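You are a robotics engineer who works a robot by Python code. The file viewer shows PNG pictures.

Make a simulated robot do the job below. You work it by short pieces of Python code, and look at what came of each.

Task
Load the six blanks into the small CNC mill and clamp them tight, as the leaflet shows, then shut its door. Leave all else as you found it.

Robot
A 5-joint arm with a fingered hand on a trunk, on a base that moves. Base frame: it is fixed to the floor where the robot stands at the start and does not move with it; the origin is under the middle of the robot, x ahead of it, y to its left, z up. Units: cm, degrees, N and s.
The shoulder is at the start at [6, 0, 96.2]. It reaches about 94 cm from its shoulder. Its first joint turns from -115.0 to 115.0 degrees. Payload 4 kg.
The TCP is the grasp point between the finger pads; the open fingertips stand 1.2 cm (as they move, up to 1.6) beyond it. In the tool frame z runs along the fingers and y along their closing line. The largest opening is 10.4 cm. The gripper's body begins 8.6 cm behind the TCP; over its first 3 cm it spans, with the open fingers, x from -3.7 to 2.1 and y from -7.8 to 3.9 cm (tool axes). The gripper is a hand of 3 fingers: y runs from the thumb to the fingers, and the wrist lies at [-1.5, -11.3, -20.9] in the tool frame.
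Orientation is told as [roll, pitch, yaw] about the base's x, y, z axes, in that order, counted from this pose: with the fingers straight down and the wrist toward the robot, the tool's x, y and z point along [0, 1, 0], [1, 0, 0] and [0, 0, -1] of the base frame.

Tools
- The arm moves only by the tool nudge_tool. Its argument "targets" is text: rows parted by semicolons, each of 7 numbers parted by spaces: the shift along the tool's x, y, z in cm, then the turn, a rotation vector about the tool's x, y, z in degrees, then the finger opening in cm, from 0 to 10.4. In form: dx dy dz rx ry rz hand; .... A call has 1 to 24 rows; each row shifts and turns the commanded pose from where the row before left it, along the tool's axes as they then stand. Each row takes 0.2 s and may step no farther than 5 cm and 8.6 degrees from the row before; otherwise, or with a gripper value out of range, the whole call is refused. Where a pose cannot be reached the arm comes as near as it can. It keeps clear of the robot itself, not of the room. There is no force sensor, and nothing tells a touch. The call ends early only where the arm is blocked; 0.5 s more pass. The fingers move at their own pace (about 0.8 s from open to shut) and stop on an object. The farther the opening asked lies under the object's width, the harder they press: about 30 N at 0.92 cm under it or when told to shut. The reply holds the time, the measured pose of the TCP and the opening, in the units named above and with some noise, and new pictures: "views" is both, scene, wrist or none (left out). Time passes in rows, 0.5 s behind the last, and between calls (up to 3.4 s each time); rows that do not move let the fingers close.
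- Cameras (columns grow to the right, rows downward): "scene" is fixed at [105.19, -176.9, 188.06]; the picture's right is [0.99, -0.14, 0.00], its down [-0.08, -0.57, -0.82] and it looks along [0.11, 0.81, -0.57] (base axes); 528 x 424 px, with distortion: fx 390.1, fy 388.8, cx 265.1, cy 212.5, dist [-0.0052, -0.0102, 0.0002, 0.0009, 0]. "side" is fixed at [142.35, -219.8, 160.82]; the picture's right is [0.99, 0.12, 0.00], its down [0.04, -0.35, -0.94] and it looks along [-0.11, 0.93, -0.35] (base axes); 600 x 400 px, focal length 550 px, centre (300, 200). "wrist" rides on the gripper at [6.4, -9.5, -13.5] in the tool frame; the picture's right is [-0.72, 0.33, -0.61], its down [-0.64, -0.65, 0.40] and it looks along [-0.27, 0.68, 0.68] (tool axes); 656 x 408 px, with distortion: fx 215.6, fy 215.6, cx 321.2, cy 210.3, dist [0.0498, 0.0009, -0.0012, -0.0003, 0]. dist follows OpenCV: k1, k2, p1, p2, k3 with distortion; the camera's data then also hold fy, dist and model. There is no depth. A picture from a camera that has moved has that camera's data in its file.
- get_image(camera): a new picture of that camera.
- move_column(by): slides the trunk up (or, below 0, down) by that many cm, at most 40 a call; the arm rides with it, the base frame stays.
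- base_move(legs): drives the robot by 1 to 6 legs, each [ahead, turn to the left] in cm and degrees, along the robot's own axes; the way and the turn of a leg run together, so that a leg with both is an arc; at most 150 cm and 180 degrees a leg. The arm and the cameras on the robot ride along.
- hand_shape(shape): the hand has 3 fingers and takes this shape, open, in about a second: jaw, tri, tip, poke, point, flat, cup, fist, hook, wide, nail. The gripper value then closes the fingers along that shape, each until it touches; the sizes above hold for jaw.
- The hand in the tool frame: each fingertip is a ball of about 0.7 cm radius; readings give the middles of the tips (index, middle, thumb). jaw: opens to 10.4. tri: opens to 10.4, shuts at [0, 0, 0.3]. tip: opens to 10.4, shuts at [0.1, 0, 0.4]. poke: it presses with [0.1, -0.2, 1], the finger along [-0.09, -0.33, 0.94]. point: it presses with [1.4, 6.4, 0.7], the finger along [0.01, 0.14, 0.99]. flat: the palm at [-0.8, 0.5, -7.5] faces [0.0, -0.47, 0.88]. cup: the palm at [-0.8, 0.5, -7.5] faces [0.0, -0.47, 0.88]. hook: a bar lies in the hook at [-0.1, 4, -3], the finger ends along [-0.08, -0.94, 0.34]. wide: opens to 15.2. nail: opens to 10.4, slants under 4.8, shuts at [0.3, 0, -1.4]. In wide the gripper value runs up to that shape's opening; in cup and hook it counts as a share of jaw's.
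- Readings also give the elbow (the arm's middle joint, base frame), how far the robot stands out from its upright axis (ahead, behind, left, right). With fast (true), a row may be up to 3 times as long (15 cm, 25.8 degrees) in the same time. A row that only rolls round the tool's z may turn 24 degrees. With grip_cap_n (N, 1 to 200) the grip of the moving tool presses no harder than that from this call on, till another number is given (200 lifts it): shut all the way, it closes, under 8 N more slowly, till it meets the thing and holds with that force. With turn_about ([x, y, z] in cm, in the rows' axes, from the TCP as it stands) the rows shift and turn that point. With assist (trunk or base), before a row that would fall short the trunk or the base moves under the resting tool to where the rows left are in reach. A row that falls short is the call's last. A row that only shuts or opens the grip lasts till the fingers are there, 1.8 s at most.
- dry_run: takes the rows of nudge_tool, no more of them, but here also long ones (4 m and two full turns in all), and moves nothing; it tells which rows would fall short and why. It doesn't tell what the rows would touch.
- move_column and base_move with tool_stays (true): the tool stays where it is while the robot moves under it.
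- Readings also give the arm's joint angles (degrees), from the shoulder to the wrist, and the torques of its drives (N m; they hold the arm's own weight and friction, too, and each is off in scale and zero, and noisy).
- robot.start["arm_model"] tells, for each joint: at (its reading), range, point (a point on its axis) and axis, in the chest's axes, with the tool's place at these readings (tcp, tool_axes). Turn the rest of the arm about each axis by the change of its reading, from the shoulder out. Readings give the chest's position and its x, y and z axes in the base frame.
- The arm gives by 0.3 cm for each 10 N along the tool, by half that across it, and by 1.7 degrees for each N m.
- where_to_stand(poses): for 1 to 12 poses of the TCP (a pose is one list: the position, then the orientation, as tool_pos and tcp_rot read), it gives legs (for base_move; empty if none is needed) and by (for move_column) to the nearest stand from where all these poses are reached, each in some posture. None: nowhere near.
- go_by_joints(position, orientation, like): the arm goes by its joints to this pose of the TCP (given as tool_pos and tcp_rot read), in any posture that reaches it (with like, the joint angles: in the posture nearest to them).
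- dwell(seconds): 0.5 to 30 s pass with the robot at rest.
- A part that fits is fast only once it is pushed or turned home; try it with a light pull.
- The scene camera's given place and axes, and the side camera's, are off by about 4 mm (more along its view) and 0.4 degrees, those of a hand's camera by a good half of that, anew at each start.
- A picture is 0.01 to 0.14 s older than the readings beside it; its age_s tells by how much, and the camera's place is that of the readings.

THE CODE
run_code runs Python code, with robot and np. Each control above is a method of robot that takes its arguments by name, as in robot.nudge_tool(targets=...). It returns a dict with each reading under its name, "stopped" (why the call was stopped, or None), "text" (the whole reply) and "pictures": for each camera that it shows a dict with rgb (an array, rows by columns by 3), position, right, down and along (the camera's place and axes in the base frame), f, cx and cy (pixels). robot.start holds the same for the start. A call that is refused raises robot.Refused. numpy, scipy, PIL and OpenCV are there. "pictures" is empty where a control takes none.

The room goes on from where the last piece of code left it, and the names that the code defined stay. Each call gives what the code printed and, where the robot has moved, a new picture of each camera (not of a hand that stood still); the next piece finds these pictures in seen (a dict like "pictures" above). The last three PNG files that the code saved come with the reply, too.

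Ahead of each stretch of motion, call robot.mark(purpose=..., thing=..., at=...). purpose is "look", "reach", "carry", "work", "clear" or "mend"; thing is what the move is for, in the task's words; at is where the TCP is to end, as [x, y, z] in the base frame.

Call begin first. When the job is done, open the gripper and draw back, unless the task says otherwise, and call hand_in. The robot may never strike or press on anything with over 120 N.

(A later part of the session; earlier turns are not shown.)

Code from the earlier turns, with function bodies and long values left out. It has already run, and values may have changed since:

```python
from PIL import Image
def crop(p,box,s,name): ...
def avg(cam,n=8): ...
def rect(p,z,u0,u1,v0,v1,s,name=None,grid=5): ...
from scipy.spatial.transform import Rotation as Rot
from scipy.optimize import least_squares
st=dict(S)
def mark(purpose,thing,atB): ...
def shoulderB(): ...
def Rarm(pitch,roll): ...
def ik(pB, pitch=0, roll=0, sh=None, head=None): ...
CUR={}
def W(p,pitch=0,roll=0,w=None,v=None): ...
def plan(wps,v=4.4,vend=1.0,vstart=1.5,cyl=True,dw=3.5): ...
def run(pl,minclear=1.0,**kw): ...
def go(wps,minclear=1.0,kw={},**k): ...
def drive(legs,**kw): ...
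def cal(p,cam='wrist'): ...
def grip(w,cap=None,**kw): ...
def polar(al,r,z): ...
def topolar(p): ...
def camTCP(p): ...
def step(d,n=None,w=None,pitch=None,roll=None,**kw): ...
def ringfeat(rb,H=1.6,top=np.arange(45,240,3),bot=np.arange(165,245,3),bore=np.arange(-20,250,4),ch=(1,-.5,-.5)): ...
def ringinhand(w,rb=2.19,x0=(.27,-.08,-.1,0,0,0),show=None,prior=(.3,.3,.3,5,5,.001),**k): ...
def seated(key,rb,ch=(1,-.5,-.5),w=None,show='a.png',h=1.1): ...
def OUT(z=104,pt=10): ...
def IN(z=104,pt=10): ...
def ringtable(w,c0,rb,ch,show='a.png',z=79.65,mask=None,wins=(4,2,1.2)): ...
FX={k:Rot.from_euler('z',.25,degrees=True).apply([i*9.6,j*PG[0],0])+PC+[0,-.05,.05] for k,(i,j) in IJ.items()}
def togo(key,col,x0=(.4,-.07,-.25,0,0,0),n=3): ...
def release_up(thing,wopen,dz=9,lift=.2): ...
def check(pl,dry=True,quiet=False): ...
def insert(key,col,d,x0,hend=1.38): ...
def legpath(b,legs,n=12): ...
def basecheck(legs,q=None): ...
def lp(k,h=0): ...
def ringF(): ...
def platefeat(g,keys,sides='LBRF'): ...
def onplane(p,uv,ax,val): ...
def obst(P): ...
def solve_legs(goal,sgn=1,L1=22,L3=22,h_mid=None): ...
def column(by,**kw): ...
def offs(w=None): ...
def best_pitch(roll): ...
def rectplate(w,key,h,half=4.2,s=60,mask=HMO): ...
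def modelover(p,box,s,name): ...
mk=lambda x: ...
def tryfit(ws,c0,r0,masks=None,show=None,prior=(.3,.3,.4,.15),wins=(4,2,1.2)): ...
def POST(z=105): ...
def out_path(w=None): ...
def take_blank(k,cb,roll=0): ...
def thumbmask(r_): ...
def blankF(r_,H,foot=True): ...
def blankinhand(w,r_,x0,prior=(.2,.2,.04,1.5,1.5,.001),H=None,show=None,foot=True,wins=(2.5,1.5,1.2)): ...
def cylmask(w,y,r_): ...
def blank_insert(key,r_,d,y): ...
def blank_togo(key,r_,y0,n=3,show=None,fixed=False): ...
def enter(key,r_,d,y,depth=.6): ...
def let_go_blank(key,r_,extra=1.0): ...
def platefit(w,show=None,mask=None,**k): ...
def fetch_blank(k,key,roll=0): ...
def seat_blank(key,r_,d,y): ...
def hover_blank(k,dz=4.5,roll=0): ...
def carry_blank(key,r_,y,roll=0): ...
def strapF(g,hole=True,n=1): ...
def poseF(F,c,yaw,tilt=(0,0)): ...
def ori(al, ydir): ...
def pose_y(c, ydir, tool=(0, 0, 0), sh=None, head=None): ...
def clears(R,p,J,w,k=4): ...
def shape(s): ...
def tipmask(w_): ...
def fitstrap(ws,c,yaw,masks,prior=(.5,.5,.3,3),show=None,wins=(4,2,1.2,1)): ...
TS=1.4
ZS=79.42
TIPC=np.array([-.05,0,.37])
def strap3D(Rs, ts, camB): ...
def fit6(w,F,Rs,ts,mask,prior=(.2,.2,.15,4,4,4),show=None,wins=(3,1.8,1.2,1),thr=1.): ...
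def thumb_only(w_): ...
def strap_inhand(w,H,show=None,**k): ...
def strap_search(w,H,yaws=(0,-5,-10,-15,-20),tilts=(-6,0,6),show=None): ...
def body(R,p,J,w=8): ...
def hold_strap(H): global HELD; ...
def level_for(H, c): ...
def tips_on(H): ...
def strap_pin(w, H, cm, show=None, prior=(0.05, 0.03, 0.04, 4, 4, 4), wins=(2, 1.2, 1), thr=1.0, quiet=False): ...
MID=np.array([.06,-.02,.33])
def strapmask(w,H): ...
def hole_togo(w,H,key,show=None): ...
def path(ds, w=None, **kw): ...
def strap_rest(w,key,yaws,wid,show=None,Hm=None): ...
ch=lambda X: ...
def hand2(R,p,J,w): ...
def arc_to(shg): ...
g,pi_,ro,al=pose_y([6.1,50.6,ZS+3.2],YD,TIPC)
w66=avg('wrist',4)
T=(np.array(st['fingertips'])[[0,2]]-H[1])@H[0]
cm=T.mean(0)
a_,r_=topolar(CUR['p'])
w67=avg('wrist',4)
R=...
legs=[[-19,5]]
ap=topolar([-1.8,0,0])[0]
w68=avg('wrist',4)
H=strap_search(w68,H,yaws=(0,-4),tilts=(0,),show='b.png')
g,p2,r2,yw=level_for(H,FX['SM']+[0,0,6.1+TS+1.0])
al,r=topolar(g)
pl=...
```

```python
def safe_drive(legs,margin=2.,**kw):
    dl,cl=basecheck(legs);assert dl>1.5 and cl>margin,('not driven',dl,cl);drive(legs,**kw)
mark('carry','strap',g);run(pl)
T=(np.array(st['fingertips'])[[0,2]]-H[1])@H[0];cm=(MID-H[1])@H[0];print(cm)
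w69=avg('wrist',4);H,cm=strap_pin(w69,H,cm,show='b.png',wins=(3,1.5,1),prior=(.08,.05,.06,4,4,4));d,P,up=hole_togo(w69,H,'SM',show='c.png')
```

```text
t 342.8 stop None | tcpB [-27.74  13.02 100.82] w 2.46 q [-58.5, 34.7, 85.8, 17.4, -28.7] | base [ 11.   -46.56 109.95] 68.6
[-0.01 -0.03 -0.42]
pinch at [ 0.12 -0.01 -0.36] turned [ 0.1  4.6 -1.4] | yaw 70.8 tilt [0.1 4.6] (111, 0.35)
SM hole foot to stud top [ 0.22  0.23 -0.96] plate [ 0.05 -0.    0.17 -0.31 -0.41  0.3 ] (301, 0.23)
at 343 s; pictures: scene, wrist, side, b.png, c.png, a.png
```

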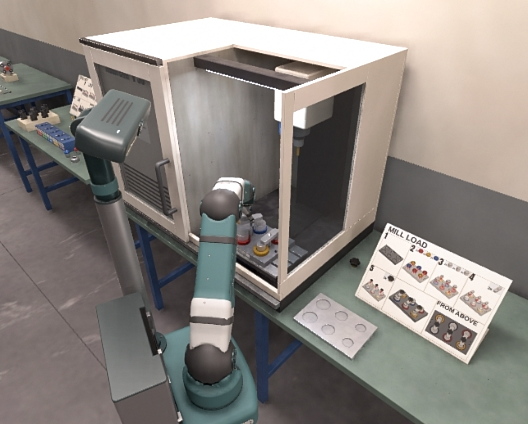

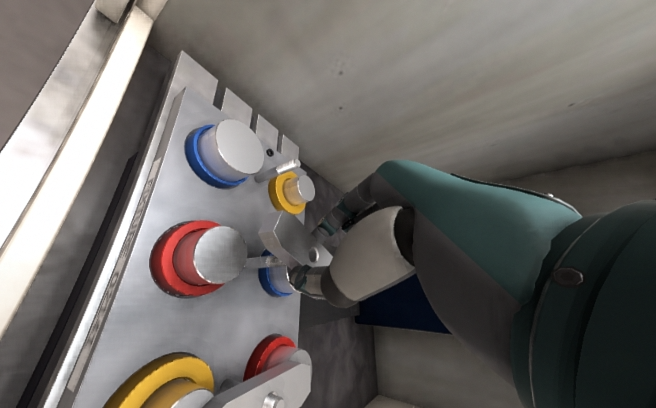

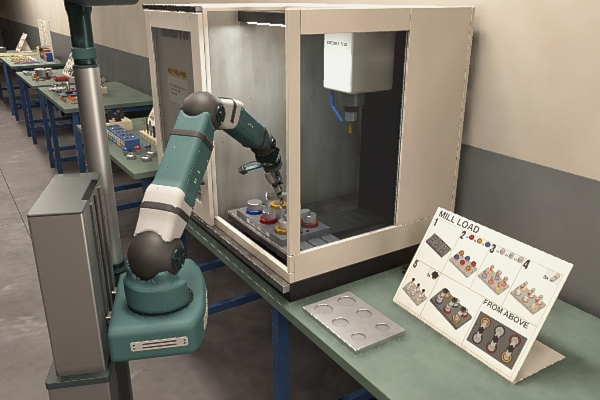

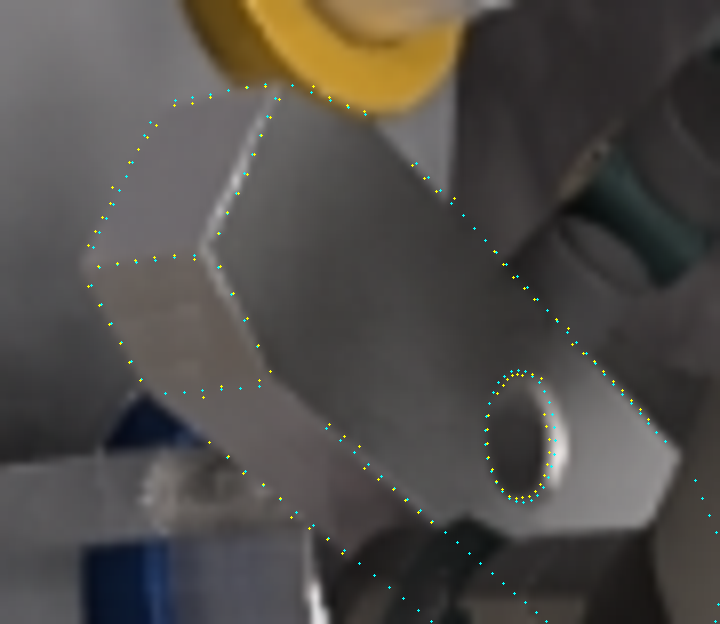

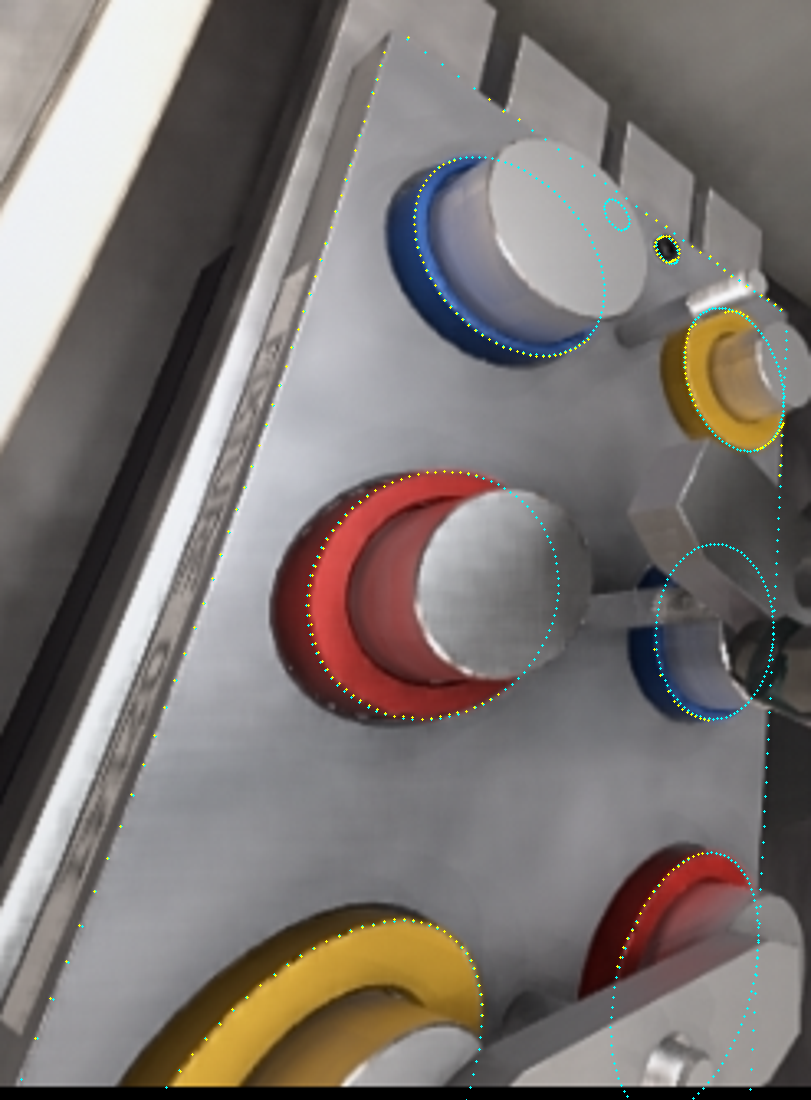

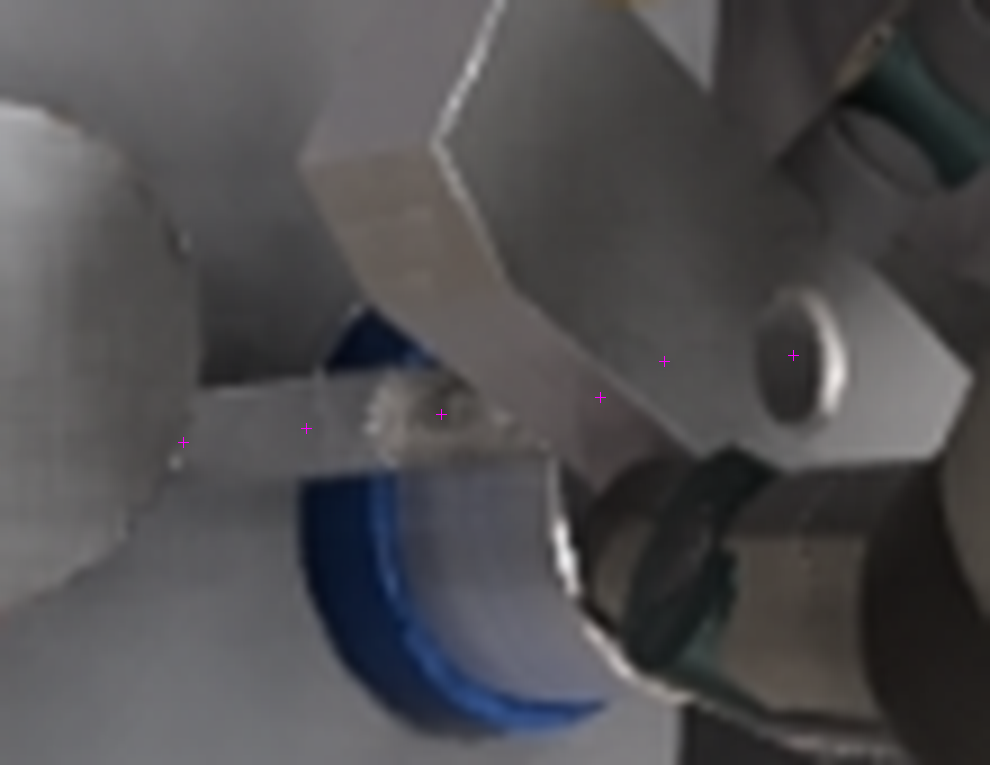

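```python
cm=np.array([-.03,-.02,-.39])
for pr in [(.02,.02,.02,4,4,4),(.05,.03,.04,4,4,4)]:
    H2,c2=strap_pin(w69,H,cm,wins=(1.2,1,.8),prior=pr,show='b.png');d,P,up=hole_togo(w69,H2,'SM')
H3=strap_inhand(w69,H2,wins=(1,.8));d3,P,up=hole_togo(w69,H3,'SM')
```

```text
pinch at [-0.02 -0.02 -0.38] turned [ 0.1 -1.9 -1.5] | yaw 69.3 tilt [0.1 2.7] (86, 0.29)
SM hole foot to stud top [ 0.18  0.06 -0.97] plate [ 0.05 -0.    0.17 -0.29 -0.41  0.3 ] (300, 0.22)
pinch at [ 0.03 -0.01 -0.36] turned [ 0.2 -1.1 -0.8] | yaw 69.9 tilt [0.2 3.5] (87, 0.25)
SM hole foot to stud top [ 0.2   0.12 -0.95] plate [ 0.05 -0.    0.17 -0.3  -0.41  0.3 ] (302, 0.23)
strap in tool [ 0.03 -0.11 -0.16] moved [ 0.07 -0.11 -0.15] [0.3 1.  0.5] | yaw 70.4 tilt (about long, cross)  [0.6 4.4] z 101.14 (93, 0.21)
SM hole foot to stud top [ 0.18  0.3  -1.07] plate [ 0.05 -0.    0.17 -0.3  -0.41  0.3 ] (299, 0.22)
at 343 s; pictures: b.png, a.png
```

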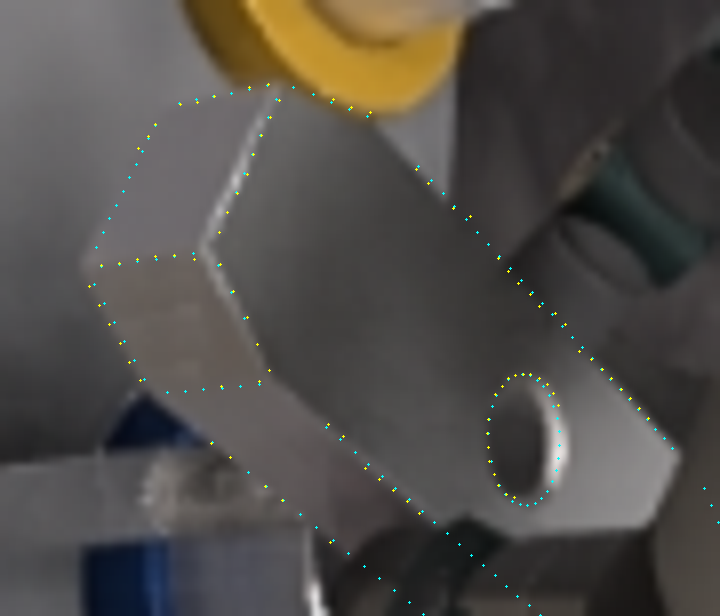

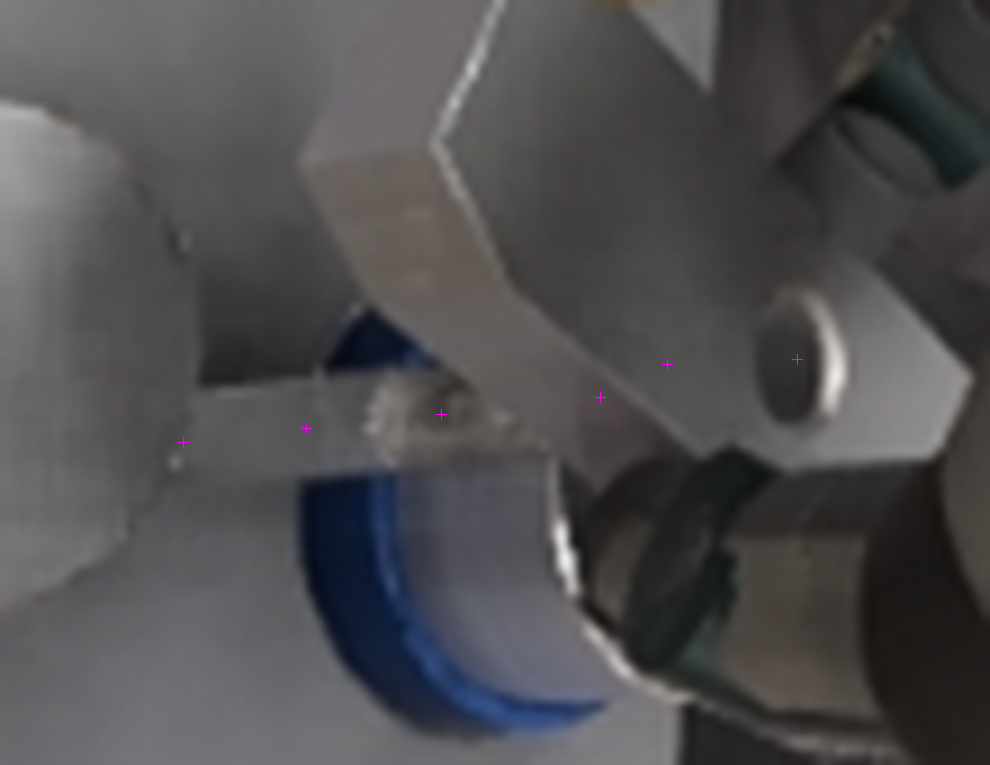

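```python
H=H2;cm=np.array([0,-.02,-.37]);PR=(.04,.03,.03,4,4,4)
step([.2,.13,-.7],2)
w70=avg('wrist',4);H,_=strap_pin(w70,H,cm,prior=PR,wins=(1.5,1,.8));d,P,up=hole_togo(w70,H,'SM');t0=np.array(st['joint torques'])
assert np.hypot(*d[:2])<.25
path([[d[0],d[1],d[2]+.12],[d[0],d[1],d[2]-.25],[d[0],d[1],d[2]-.65]])
w71=avg('wrist',4);H2,_=strap_pin(w71,H,cm,show='b.png',wins=(3,1.5,1));d,P,up=hole_togo(w71,H2,'SM');print(np.array(st['joint torques'])-t0)
```

```text
t 343.7 stop None | tcpB [-27.36  13.25 100.12] w 2.46 q [-58.3, 35.3, 86.2, 16.5, -28.9] | base [ 11.   -46.56 109.95] 68.6
pinch at [ 0.01 -0.02 -0.37] turned [-2.1 -2.  -0.7] | yaw 69.3 tilt [-2.1  1.5] (102, 0.17)
SM hole foot to stud top [-0.06 -0.04 -0.22] plate [ 0.01  0.12  0.07 -0.32 -0.4   0.37] (301, 0.21)
t 344.7 stop None | tcpB [-27.54  13.01  99.23] w 2.45 q [-58.4, 35.9, 86.7, 15.5, -28.8] | base [ 11.   -46.56 109.95] 68.6
pinch at [ 0.    0.03 -0.37] turned [ 0.3 -0.4 -0.8] | yaw 68.4 tilt [-1.7  1. ] (112, 0.18)
SM hole foot to stud top [-0.01  0.05  0.62] plate [ 0.18  0.01  0.21 -0.12 -0.38  0.27] (296, 0.22)
[ 0.1  -0.92 -0.09 -0.49  0.   -0.26 -0.01]
at 345 s; pictures: scene, wrist, side, b.png, a.png
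```

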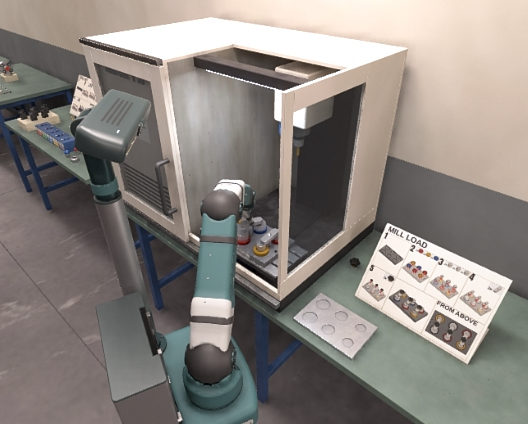

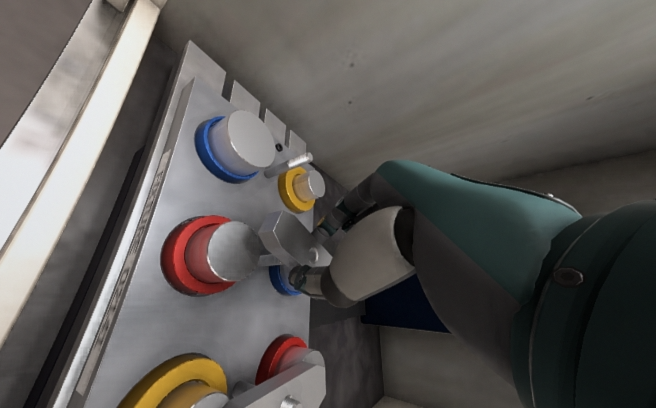

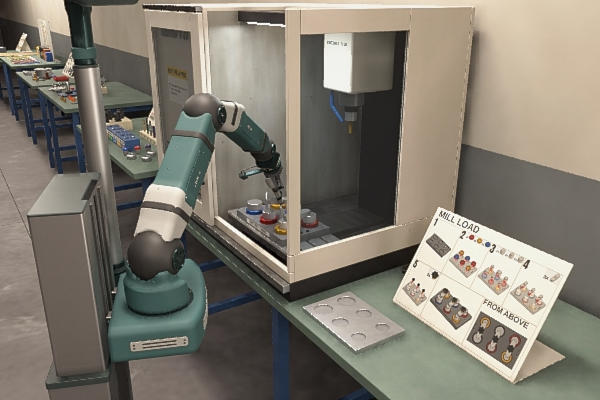

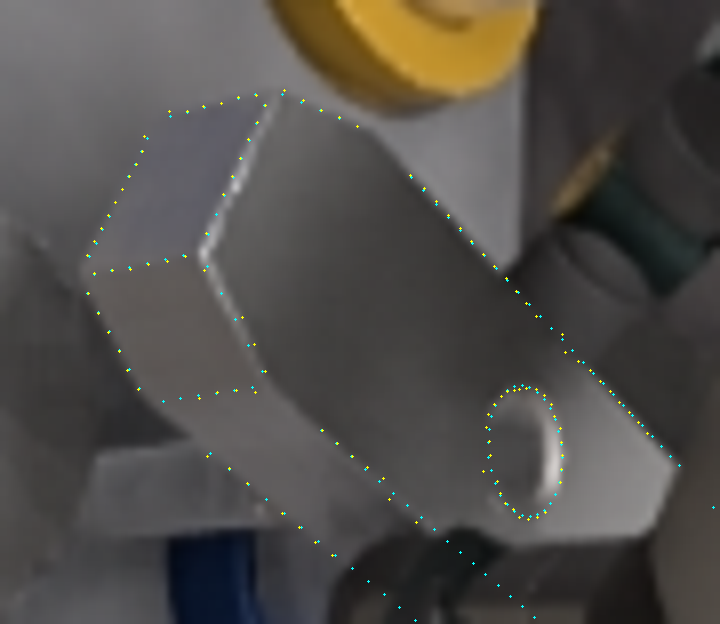

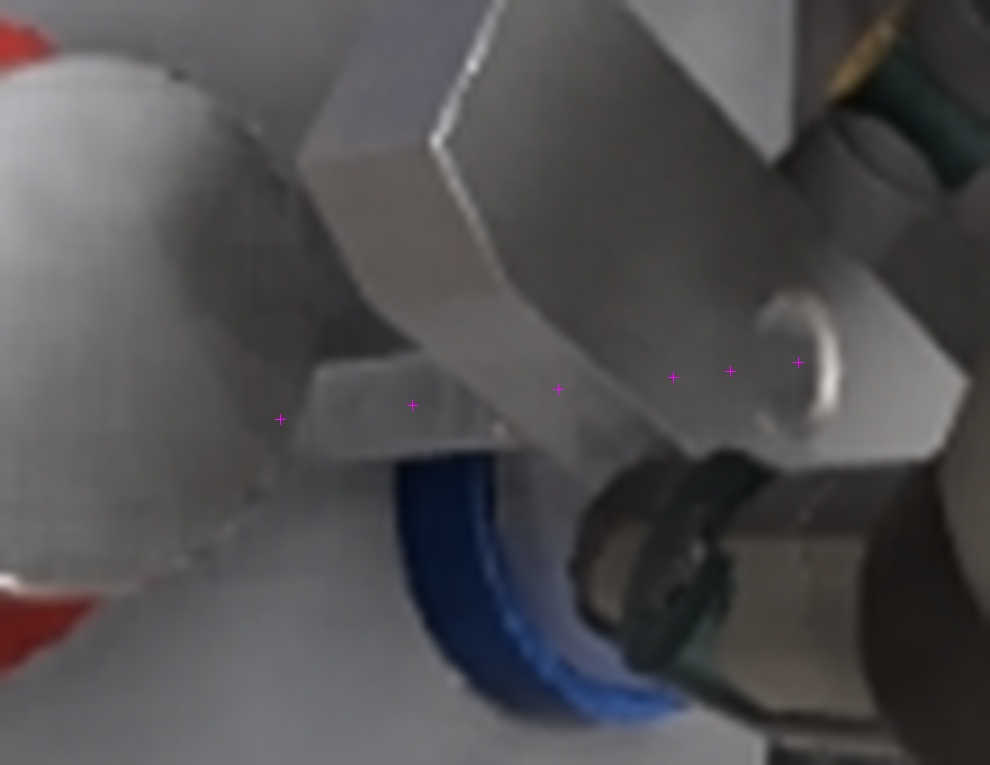

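```python
H=H2;t0=np.array(st['joint torques'])
path([[0,.03,-.65],[0,.05,-1.3],[0,.05,-1.65],[0,.05,-1.8]])
print(np.array(st['joint torques'])-t0,offs());w72=avg('wrist',3);crop(w72,(230,190,370,310),7,'b.png')
HELD=[];mark('clear','strap',CUR['p']);grip(4.3)
w73=avg('wrist',4);crop(w73,(230,190,370,310),7,'c.png');yw,t2,P=strap_rest(w73,'SM',(64,68,72),4.3,show='a.png')
R,pa=camTCP(w73);T=np.array(st['fingertips'])@R.T+pa;print('tips vs stud',T-P['SM'])
```

```text
t 345.7 stop None | tcpB [-27.54  12.96  97.69] w 2.44 q [-58.4, 37.4, 87.3, 13.3, -28.8] | base [ 11.   -46.56 109.95] 68.6
[-0.57  3.01 -0.08  1.86  0.    0.31  0.04] [-0.13 -0.1   0.15]
t 347.2 stop None | tcpB [-27.49  13.15  97.42] w 4.38 q [-58.4, 37.6, 87.2, 13.2, -28.8] | base [ 11.   -46.56 109.95] 68.6
tips [[0.06, 2.9, 0.36], [-0.82, -0.38, -4.65], [-0.02, -3.06, 0.32]]
SM strap yaw 67.4 centre vs stud [-0.01  0.01  5.07] (81, 0.16) plate [0.11 0.02 0.2 ] (238, 0.21)
tips vs stud [[-2.61  1.59  4.59]
 [-0.09 -0.79  9.55]
 [ 2.57 -1.35  4.53]]
at 347 s; pictures: scene, wrist, side, b.png, c.png, a.png
```

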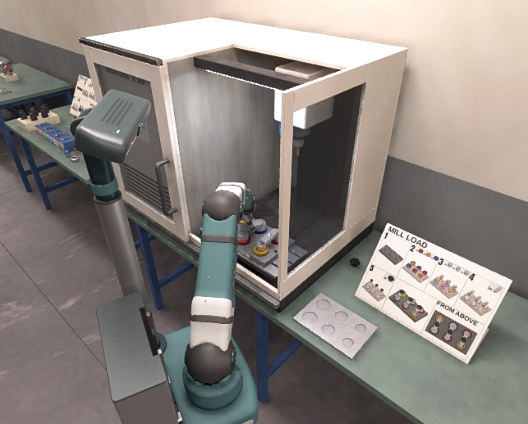

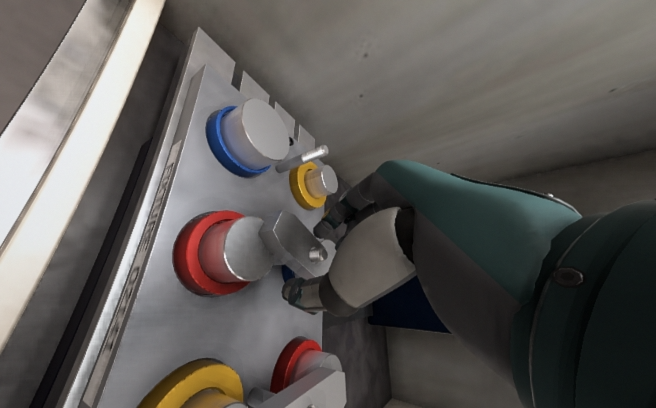

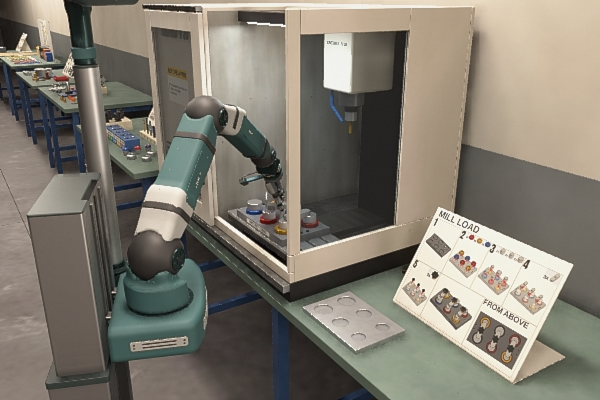

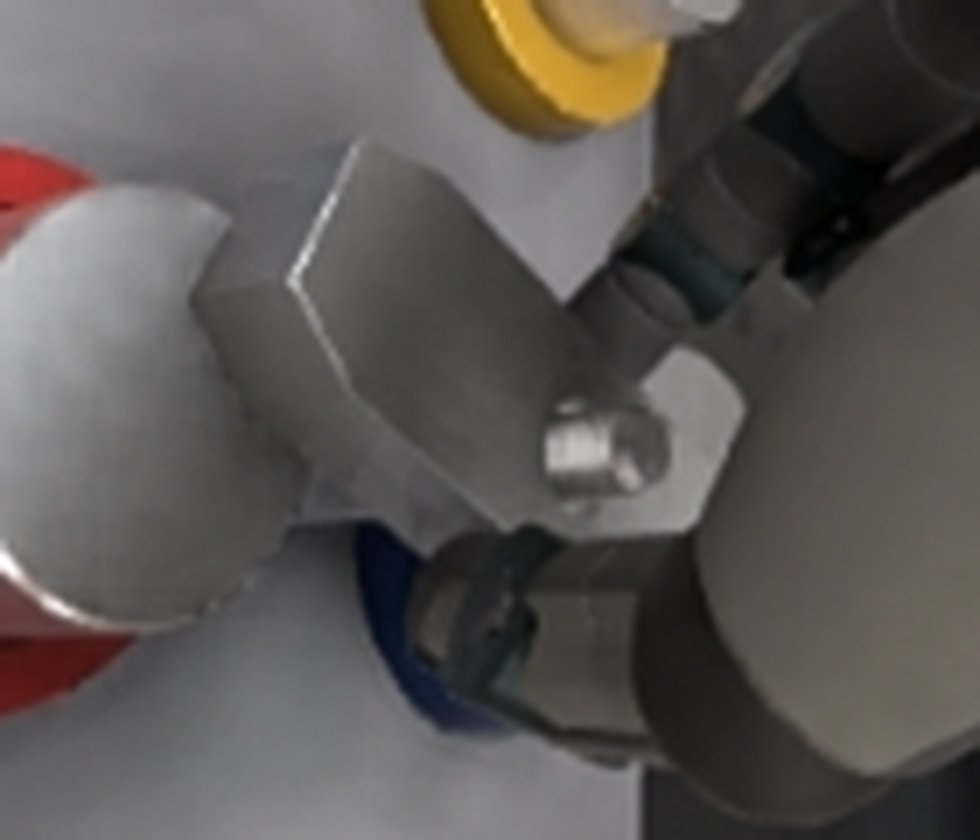

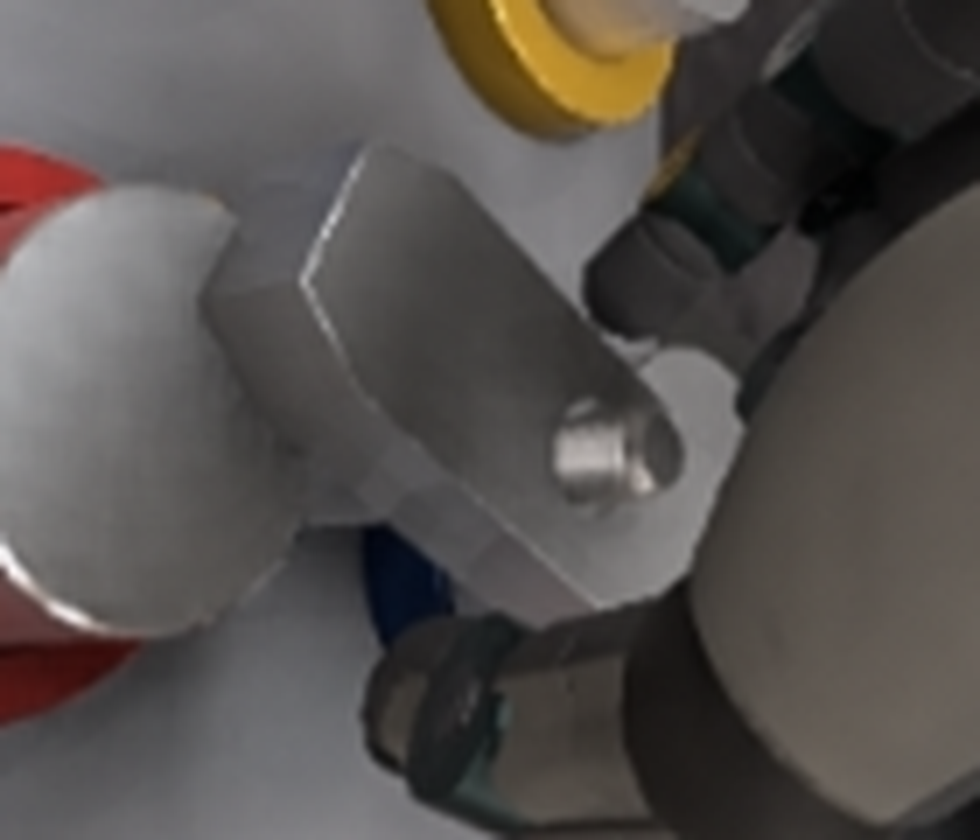

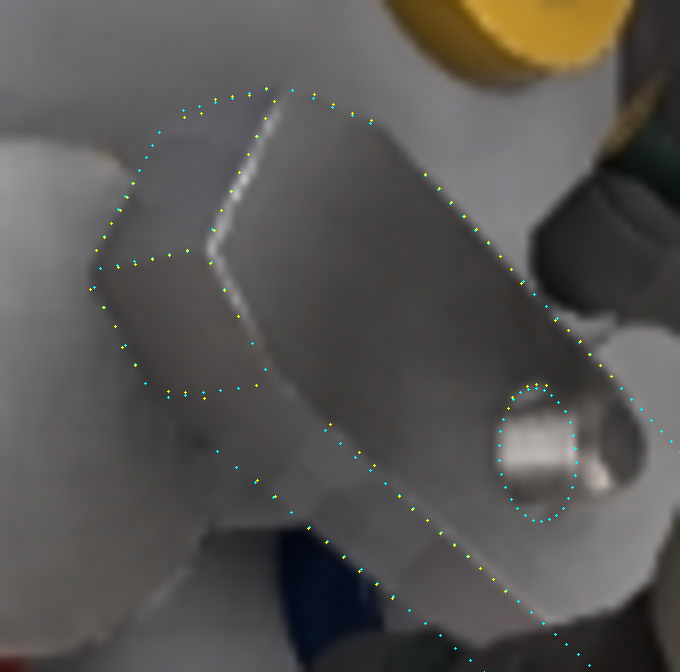

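```python
def line_up(key,T,P,yw,end=-1.68):
    i0=T[0]-P[key];e=np.array([np.cos(np.radians(yw)),np.sin(np.radians(yw))]);n=np.array([-e[1],e[0]])
    a1_=np.r_[-2.9*e+2.55*n,4.75]-i0;a2_=np.array([end,-3.0,4.75])-i0;p0=CUR['p'].copy();pi_,ro=CUR['pitch'],CUR['roll'];mark('work','strap',p0+a2_)
    go([W(p0+a1_,pi_,ro,v=1.6),W(p0+(a1_+a2_)/2+[-.25,-.25,0],pi_,ro,v=.8),W(p0+a2_,pi_,ro,v=.5)],vstart=.8,vend=.25,cyl=False,minclear=.5)
    w=avg('wrist',3);y2,_,_=strap_rest(w,key,(84,88,92),4.3);return y2
def lift_off(key,roll=-20):
    p0=CUR['p'].copy();pi_,ro=CUR['pitch'],CUR['roll'];mark('clear','strap',p0+[.5,-1,6.5])
    go([W(p0+[-.25,0,.8],pi_,ro,v=1),W(p0+[-.2,-.3,3],pi_+2,ro+3),W(p0+[.5,-1,6.5],-2,roll)],vstart=.6,vend=2.5)
    w=avg('wrist',4);crop(w,(190,130,400,408),4,'c.png');return strap_rest(w,key,(86,90,94),4.3,show='a.png'),w
y2=line_up('SM',T,P,yw)
if y2>84: _,w74=lift_off('SM')
```

```text
t 349.0 stop None | tcpB [-26.69   8.46  97.66] w 4.41 q [-60.2, 31.2, 97.9, 8.8, -28.8] | base [ 11.   -46.56 109.95] 68.6
SM strap yaw 92.7 centre vs stud [0.06 0.   5.04] (46, 0.19) plate [-0.   -0.17  0.22] (213, 0.2)
t 350.3 stop None | tcpB [-26.     7.51 104.28] w 4.26 q [-59.8, 25.4, 94.0, 21.8, -20.3] | base [ 11.   -46.56 109.95] 68.6
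SM strap yaw 94.0 centre vs stud [0.05 0.08 5.06] (103, 0.14) plate [ 0.02  0.02 -0.02] (331, 0.2)
at 350 s; pictures: scene, wrist, side, c.png, a.png
```

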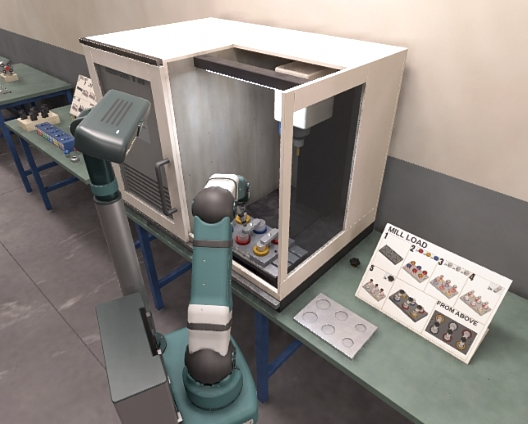

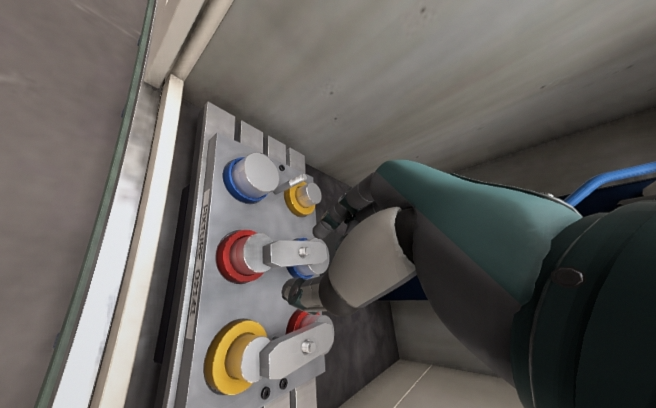

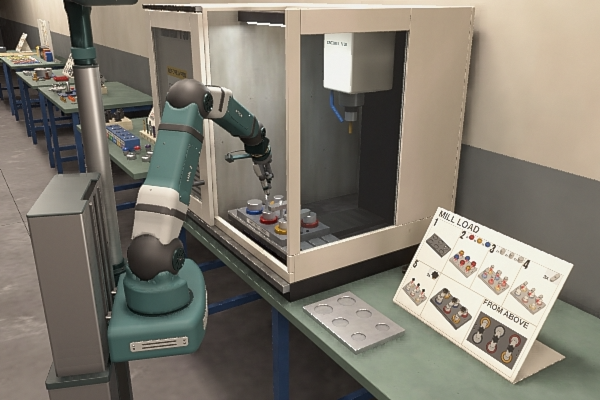

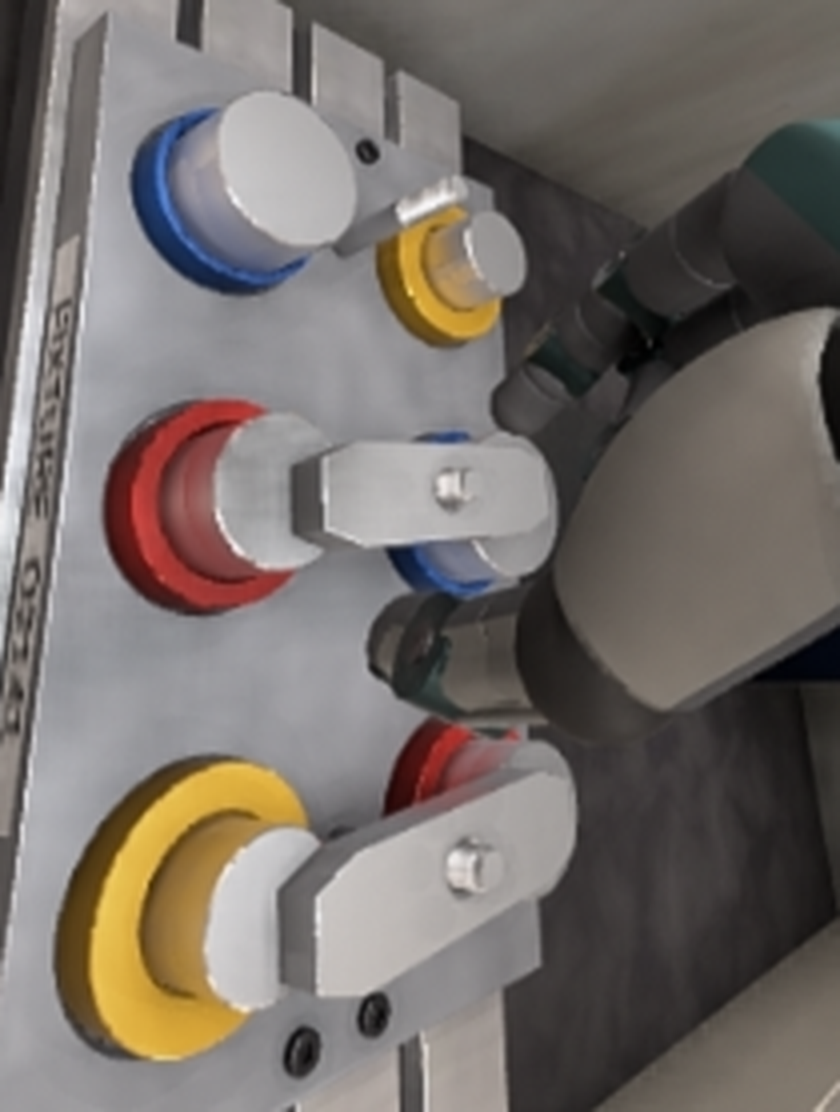

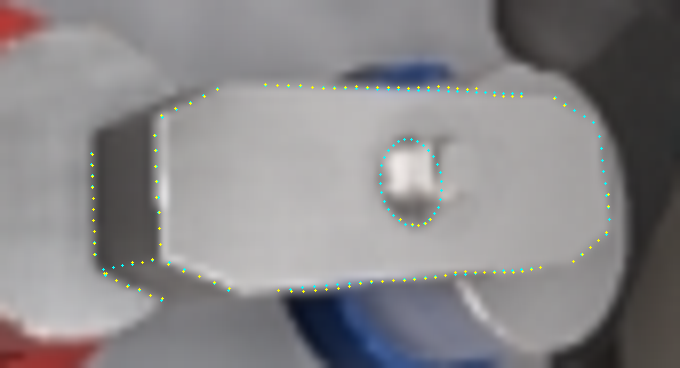

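```python
S3=np.array([35.9,60.7,ZS]);HELD=[]
for shu in (24,30,36):
  for yd in (95,103,111):
    out=[]
    for z in (118,122,126,130,134):
        sh=np.array([shu,.3,z]);p,pi2,ro2,al=pose_y(S3+[0,0,-.5],yd,TIPC,sh,90);R,q,J=ik(p,pi2,ro2,sh,90);out.append((z,clears(R,p,J,5,1)[0][1],int(q[3])))
    print(shu,yd,'al %.0f'%al,'pitch %.0f roll %.0f'%(pi2,ro2),out,clears(R,p,J,5,2))
for nm,c in (('B',(11.5,62)),('C',(23.2,62))):
  for shu in (22,26,32):
    out=[]
    for z in (118,122,126,130,134):
        sh=np.array([shu,-1,z]);R,q,J=ik([*c,80.3],0,0,sh,90);out.append((z,clears(R,np.array([*c,80.3]),J,6.5,1)[0]))
    print(nm,shu,out)
```

```text
24 95 al 79 pitch -2 roll -20 [(118, 2.2, -14), (122, 2.4, -16), (126, 2.6, -17), (130, 2.7, -18), (134, 2.7, -18)] [(('leaflet', 'fore'), 2.7), (('wall', 'finger'), 2.8)]
24 103 al 79 pitch -4 roll -30 [(118, 1.5, -18), (122, 1.7, -20), (126, 1.9, -21), (130, 2.0, -22), (134, 2.0, -22)] [(('leaflet', 'fore'), 2.0), (('wall', 'finger'), 3.0)]
24 111 al 80 pitch -8 roll -40 [(118, 0.3, -24), (122, 0.6, -26), (126, 0.8, -27), (130, 0.8, -28), (134, 0.8, -28)] [(('leaflet', 'fore'), 0.8), (('wall', 'finger'), 3.5)]
30 95 al 84 pitch -1 roll -14 [(118, 2.4, -14), (122, 2.7, -16), (126, 2.8, -17), (130, 2.8, -18), (134, 2.8, -18)] [(('wall', 'finger'), 2.8), (('leaflet', 'fore'), 3.0)]
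30 103 al 85 pitch -2 roll -23 [(118, 2.0, -16), (122, 2.2, -18), (126, 2.4, -20), (130, 2.5, -21), (134, 2.6, -21)] [(('leaflet', 'fore'), 2.6), (('wall', 'finger'), 3.0)]
30 111 al 85 pitch -5 roll -33 [(118, 1.1, -21), (122, 1.4, -23), (126, 1.6, -24), (130, 1.7, -25), (134, 1.7, -25)] [(('leaflet', 'fore'), 1.7), (('wall', 'finger'), 3.3)]
36 95 al 89 pitch -0 roll -7 [(118, 2.6, -13), (122, 2.8, -15), (126, 2.8, -17), (130, 2.8, -18), (134, 2.8, -18)] [(('wall', 'finger'), 2.8), (('leaflet', 'fore'), 3.2)]
36 103 al 90 pitch -1 roll -17 [(118, 2.4, -15), (122, 2.6, -17), (126, 2.8, -18), (130, 2.9, -19), (134, 2.9, -19)] [(('wall', 'finger'), 2.9), (('leaflet', 'fore'), 3.0)]
36 111 al 90 pitch -3 roll -26 [(118, 1.7, -18), (122, 2.0, -20), (126, 2.2, -21), (130, 2.3, -22), (134, 2.3, -22)] [(('leaflet', 'fore'), 2.3), (('wall', 'finger'), 3.2)]
B 22 [(118, (('wall', 'finger'), 1.0)), (122, (('wall', 'finger'), 1.0)), (126, (('wall', 'finger'), 1.0)), (130, (('wall', 'finger'), 1.0)), (134, (('wall', 'finger'), 1.0))]
B 26 [(118, (('wall', 'finger'), 1.0)), (122, (('wall', 'finger'), 1.0)), (126, (('wall', 'finger'), 1.0)), (130, (('wall', 'finger'), 1.0)), (134, (('wall', 'finger'), 1.0))]
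B 32 [(118, (('wall', 'finger'), 1.0)), (122, (('wall', 'finger'), 1.0)), (126, (('wall', 'finger'), 1.0)), (130, (('wall', 'finger'), 1.0)), (134, (('wall', 'finger'), 1.0))]
C 22 [(118, (('wall', 'finger'), 1.2)), (122, (('wall', 'finger'), 1.2)), (126, (('wall', 'finger'), 1.2)), (130, (('wall', 'finger'), 1.2)), (134, (('wall', 'finger'), 1.2))]
C 26 [(118, (('wall', 'finger'), 1.1)), (122, (('wall', 'finger'), 1.1)), (126, (('wall', 'finger'), 1.1)), (130, (('wall', 'finger'), 1.1)), (134, (('wall', 'finger'), 1.1))]
C 32 [(118, (('wall', 'finger'), 1.1)), (122, (('wall', 'finger'), 1.1)), (126, (('wall', 'finger'), 1.1)), (130, (('wall', 'finger'), 1.1)), (134, (('wall', 'finger'), 1.1))]
at 350 s; pictures: none, as the robot has not moved
```

```python
for shv in (-1.5,.3):
 for shu,yd in ((27,98),(27,102)):
    out=[]
    for z in (110,114,118):
        sh=np.array([shu,shv,z]);p,pi2,ro2,al=pose_y(S3+[0,0,-.5],yd,TIPC,sh,90);R,q,J=ik(p,pi2,ro2,sh,90)
        way=[]
        for (v_,z_) in ((36,110),(42,110),(50,109),(56,103),(59,94),(60.5,85)):
            pp=np.array([shu+(p[0]-shu)*(v_-shv)/(p[1]-shv),v_,z_]);R2,q2,J2=ik(pp,pi2+(8 if v_<40 else 0),ro2,sh,90);way.append((clears(R2,pp,J2,5,1)[0][1],int(q2[1])))
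        print(shu,shv,yd,z,clears(R,p,J,5,1),q.round(),way)
for nm,c in (('B',(11.5,62)),('C',(23.2,62))):
    for z in (110,114):
        sh=np.array([27,-1,z]);R,q,J=ik([*c,80.3],0,0,sh,90);print(nm,z,clears(R,np.array([*c,80.3]),J,5.5,3))
```

```text
27 -1.5 98 110 [(('leaflet', 'fore'), 1.0)] [  8.  52.  96.  -7. -20.] [(3.5, -14), (4.0, -7), (6.8, 6), (7.5, 19), (4.5, 32), (3.0, 44)]
27 -1.5 98 114 [(('leaflet', 'fore'), 1.5)] [  8.  57.  94. -10. -20.] [(3.5, -11), (4.0, -4), (6.8, 8), (7.5, 23), (4.5, 36), (3.0, 49)]
27 -1.5 98 118 [(('leaflet', 'fore'), 1.8)] [  8.  63.  91. -12. -20.] [(3.5, -7), (4.0, 0), (6.8, 12), (7.5, 27), (4.5, 41), (3.0, 54)]
27 -1.5 102 110 [(('leaflet', 'fore'), 0.7)] [  8.  52.  97.  -8. -25.] [(3.5, -14), (4.0, -8), (6.8, 5), (7.6, 19), (4.4, 31), (3.1, 44)]
27 -1.5 102 114 [(('leaflet', 'fore'), 1.2)] [  8.  57.  94. -11. -25.] [(3.5, -11), (4.0, -4), (6.8, 8), (7.6, 22), (4.4, 36), (3.1, 49)]
27 -1.5 102 118 [(('leaflet', 'fore'), 1.5)] [  8.  63.  91. -14. -25.] [(3.5, -7), (4.0, 0), (6.8, 12), (7.6, 26), (4.4, 41), (3.1, 54)]
27 0.3 98 110 [(('leaflet', 'fore'), 1.3)] [  8.  50. 100.  -9. -21.] [(3.5, -17), (4.1, -10), (6.8, 3), (7.5, 17), (4.5, 29), (3.0, 42)]
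27 0.3 98 114 [(('leaflet', 'fore'), 1.8)] [  8.  56.  98. -12. -21.] [(3.5, -14), (4.1, -7), (6.8, 6), (7.5, 20), (4.5, 34), (3.0, 47)]
27 0.3 98 118 [(('leaflet', 'fore'), 2.1)] [  8.  61.  95. -15. -21.] [(3.5, -10), (4.1, -3), (6.8, 10), (7.5, 24), (4.5, 39), (3.0, 52)]
27 0.3 102 110 [(('leaflet', 'fore'), 1.0)] [  8.  50. 101. -11. -26.] [(3.5, -17), (4.0, -11), (6.8, 2), (7.6, 16), (4.4, 29), (3.1, 42)]
27 0.3 102 114 [(('leaflet', 'fore'), 1.5)] [  8.  56.  99. -14. -26.] [(3.5, -14), (4.0, -8), (6.8, 5), (7.6, 20), (4.4, 34), (3.1, 47)]
27 0.3 102 118 [(('leaflet', 'fore'), 1.8)] [  8.  61.  96. -17. -26.] [(3.5, -10), (4.0, -3), (6.8, 9), (7.6, 24), (4.4, 39), (3.1, 52)]
B 110 [(('wall', 'finger'), 1.3), (('wall', 'palm'), 2.6), (('leaflet', 'fore'), 2.7)]
B 114 [(('wall', 'finger'), 1.3), (('wall', 'palm'), 2.6), (('leaflet', 'fore'), 3.1)]
C 110 [(('wall', 'finger'), 1.4), (('wall', 'palm'), 2.6), (('leaflet', 'fore'), 2.6)]
C 114 [(('wall', 'finger'), 1.4), (('wall', 'palm'), 2.6), (('leaflet', 'fore'), 3.1)]
at 350 s; pictures: none, as the robot has not moved
```

```python
legs=solve_legs(np.array([26.9,-6.,88.]),1,L1=14,L3=16);print(legs)
mark('reach','strap',S3+[0,0,4])
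pl=plan([W(polar(122,47,105.5),2,-16),W(polar(ap,33,106),11,-14),W(polar(90,34,106),10,-16),W(polar(66,36,106),7,-20,w=5)],vstart=2.5,vend=1.5);print(check(pl))
z0=st['chest position'][2];st['chest position']=list(st['chest position']);st['chest position'][2]=z0+8;print(basecheck(legs,pl[-1]['q']));st['chest position'][2]=z0
run(pl);column(8);safe_drive(legs,3);print(shoulderB(),topolar(CUR['p']))
w75=avg('wrist',4);rect(cal(w75),ZS,0,50,35,70,20,'a.png',grid=5)
```

```text
[[14, np.float64(-5.35290576469009)], [np.float64(13.888237038153868), 0], [16, np.float64(24.752905764690095)]]
15 rows; q [-59. -17. 101.  20. -20.] [  3.  21. 137.  34. -14.] ok clear 3.1 ('right wall', 'finger', 6) every row is in reach
(True, np.float64(3.11906041326262))
end [26.9 -6.  88. ] legs clear 7.1 arm clear (np.float64(7.544986605477876), 'leaflet', 'finger')
(np.float64(7.085997693362839), np.float64(7.544986605477876))
t 353.8 stop None | tcpB [ 27.63  -8.2  106.05] w 4.97 q [3.0, -14.3, 136.1, 28.2, -19.9] | base [ 11.   -46.56 109.95] 68.6
t 355.4 stop None | tcpB [ 27.74  -8.31 113.98] w 4.97 q [3.1, -14.2, 136.1, 28.1, -20.0] | base [ 11.   -46.56 117.91] 68.6
end [26.9 -6.  88. ] legs clear 7.1 arm clear (np.float64(7.3466424749056785), 'leaflet', 'finger')
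t 359.2 stop None | tcpB [ 29.52  35.86 114.14] w 4.97 q [3.1, -14.2, 136.0, 28.2, -20.0] | base [ 26.54  -6.17 117.98] 88.7
[ 26.84   0.   117.98] (np.float64(85.75459581816862), np.float64(35.86727916925864))
at 359 s; pictures: scene, wrist, side, a.png
```

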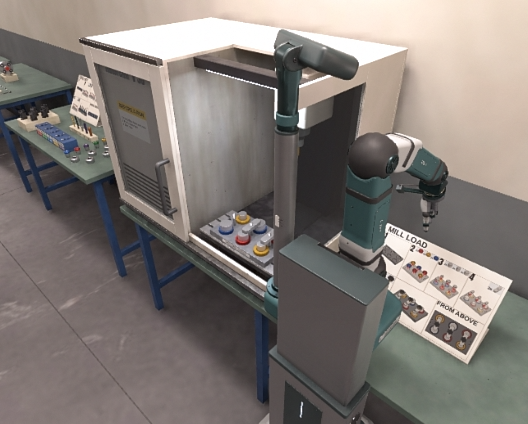

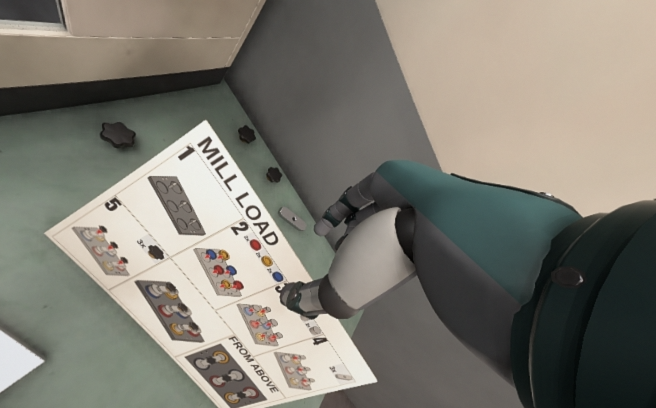

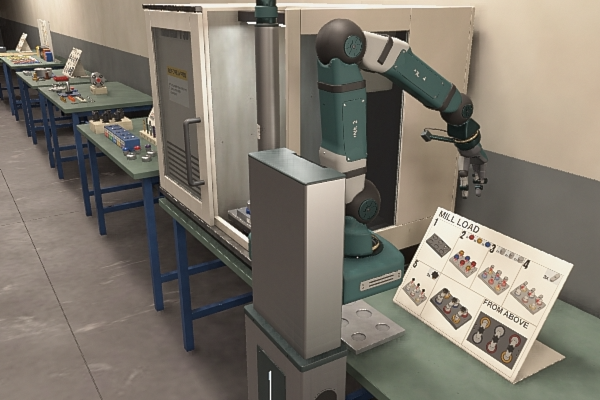

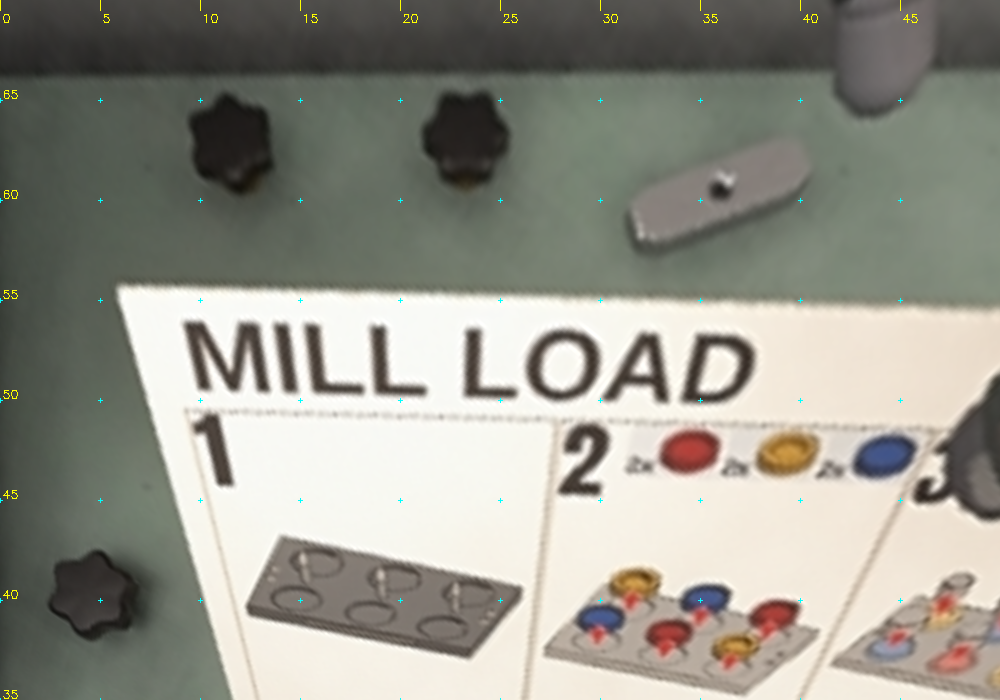

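```python
YD=101.5;S3=np.array([36,60.7,ZS]);g,pi_,ro,al=pose_y(S3+[0,0,3.4],YD,TIPC);a_,r_=topolar(g);print(g,pi_,ro)
pl=plan([W(polar(a_+1.5,48,110.5),2,-22),W(polar(a_,57,102),pi_,ro),W(polar(a_,r_-.8,90),pi_,ro),W(g,pi_,ro,v=2.2)],vend=.8);print(check(pl));print([clears(k['R'],k['p'],k['J'],k['w'],1)[0] for k in pl])
mark('reach','strap',g);run(pl,minclear=2)
w76=avg('wrist',5);print('offs',offs(w76),st['joint torques'][:4],st['fingertips'])
x,e=fitstrap([w76],S3,21,[tipmask(5)],prior=(.5,.5,.15,3),show='b.png');print(x,e);S3=x
sd=avg('side',6);sc=avg('scene',6)
Image.fromarray(np.hstack([np.array(Image.fromarray(sd['rgb']).crop((420,140,540,280)).resize((720,840),Image.LANCZOS)),np.array(Image.fromarray(sc['rgb']).crop((380,150,500,290)).resize((720,840),Image.LANCZOS))])).save('c.png')
```

```text
[35.85 60.67 83.16] -2.7740363422130447 -25.139315464873235
14 rows; q [  4. -11.  98. -14. -25.] [  7.  56. 134.  27. -20.] ok clear 2.9 ('wall', 'finger', 13) every row is in reach
(True, np.float64(2.948339423309804))
[(('leaflet', 'finger'), 7.3), (('leaflet', 'finger'), 7.6), (('leaflet', 'thumb'), 6.2), (('leaflet', 'thumb'), 6.4), (('leaflet', 'thumb'), 7.8), (('wall', 'finger'), 9.0), (('wall', 'finger'), 6.8), (('leaflet', 'cam'), 5.3), (('wall', 'finger'), 4.4), (('wall', 'finger'), 3.8), (('wall', 'finger'), 3.5), (('wall', 'finger'), 3.2), (('wall', 'finger'), 3.0), (('wall', 'finger'), 2.9)]
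t 362.4 stop None | tcpB [36.02 60.6  82.93] w 4.97 q [7.0, 56.2, 97.9, -13.8, -25.1] | base [ 26.53  -6.18 117.98] 88.7
offs [ 0.14 -0.09 -0.2 ] [-0.31, -24.6, -0.77, -4.52] [[-0.02, 3.13, 0.41], [-0.86, -0.31, -4.72], [0.03, -3.25, 0.32]]
[36.06 60.42 79.48 20.99] (94, 0.09)
at 362 s; pictures: scene, wrist, side, b.png, c.png
```

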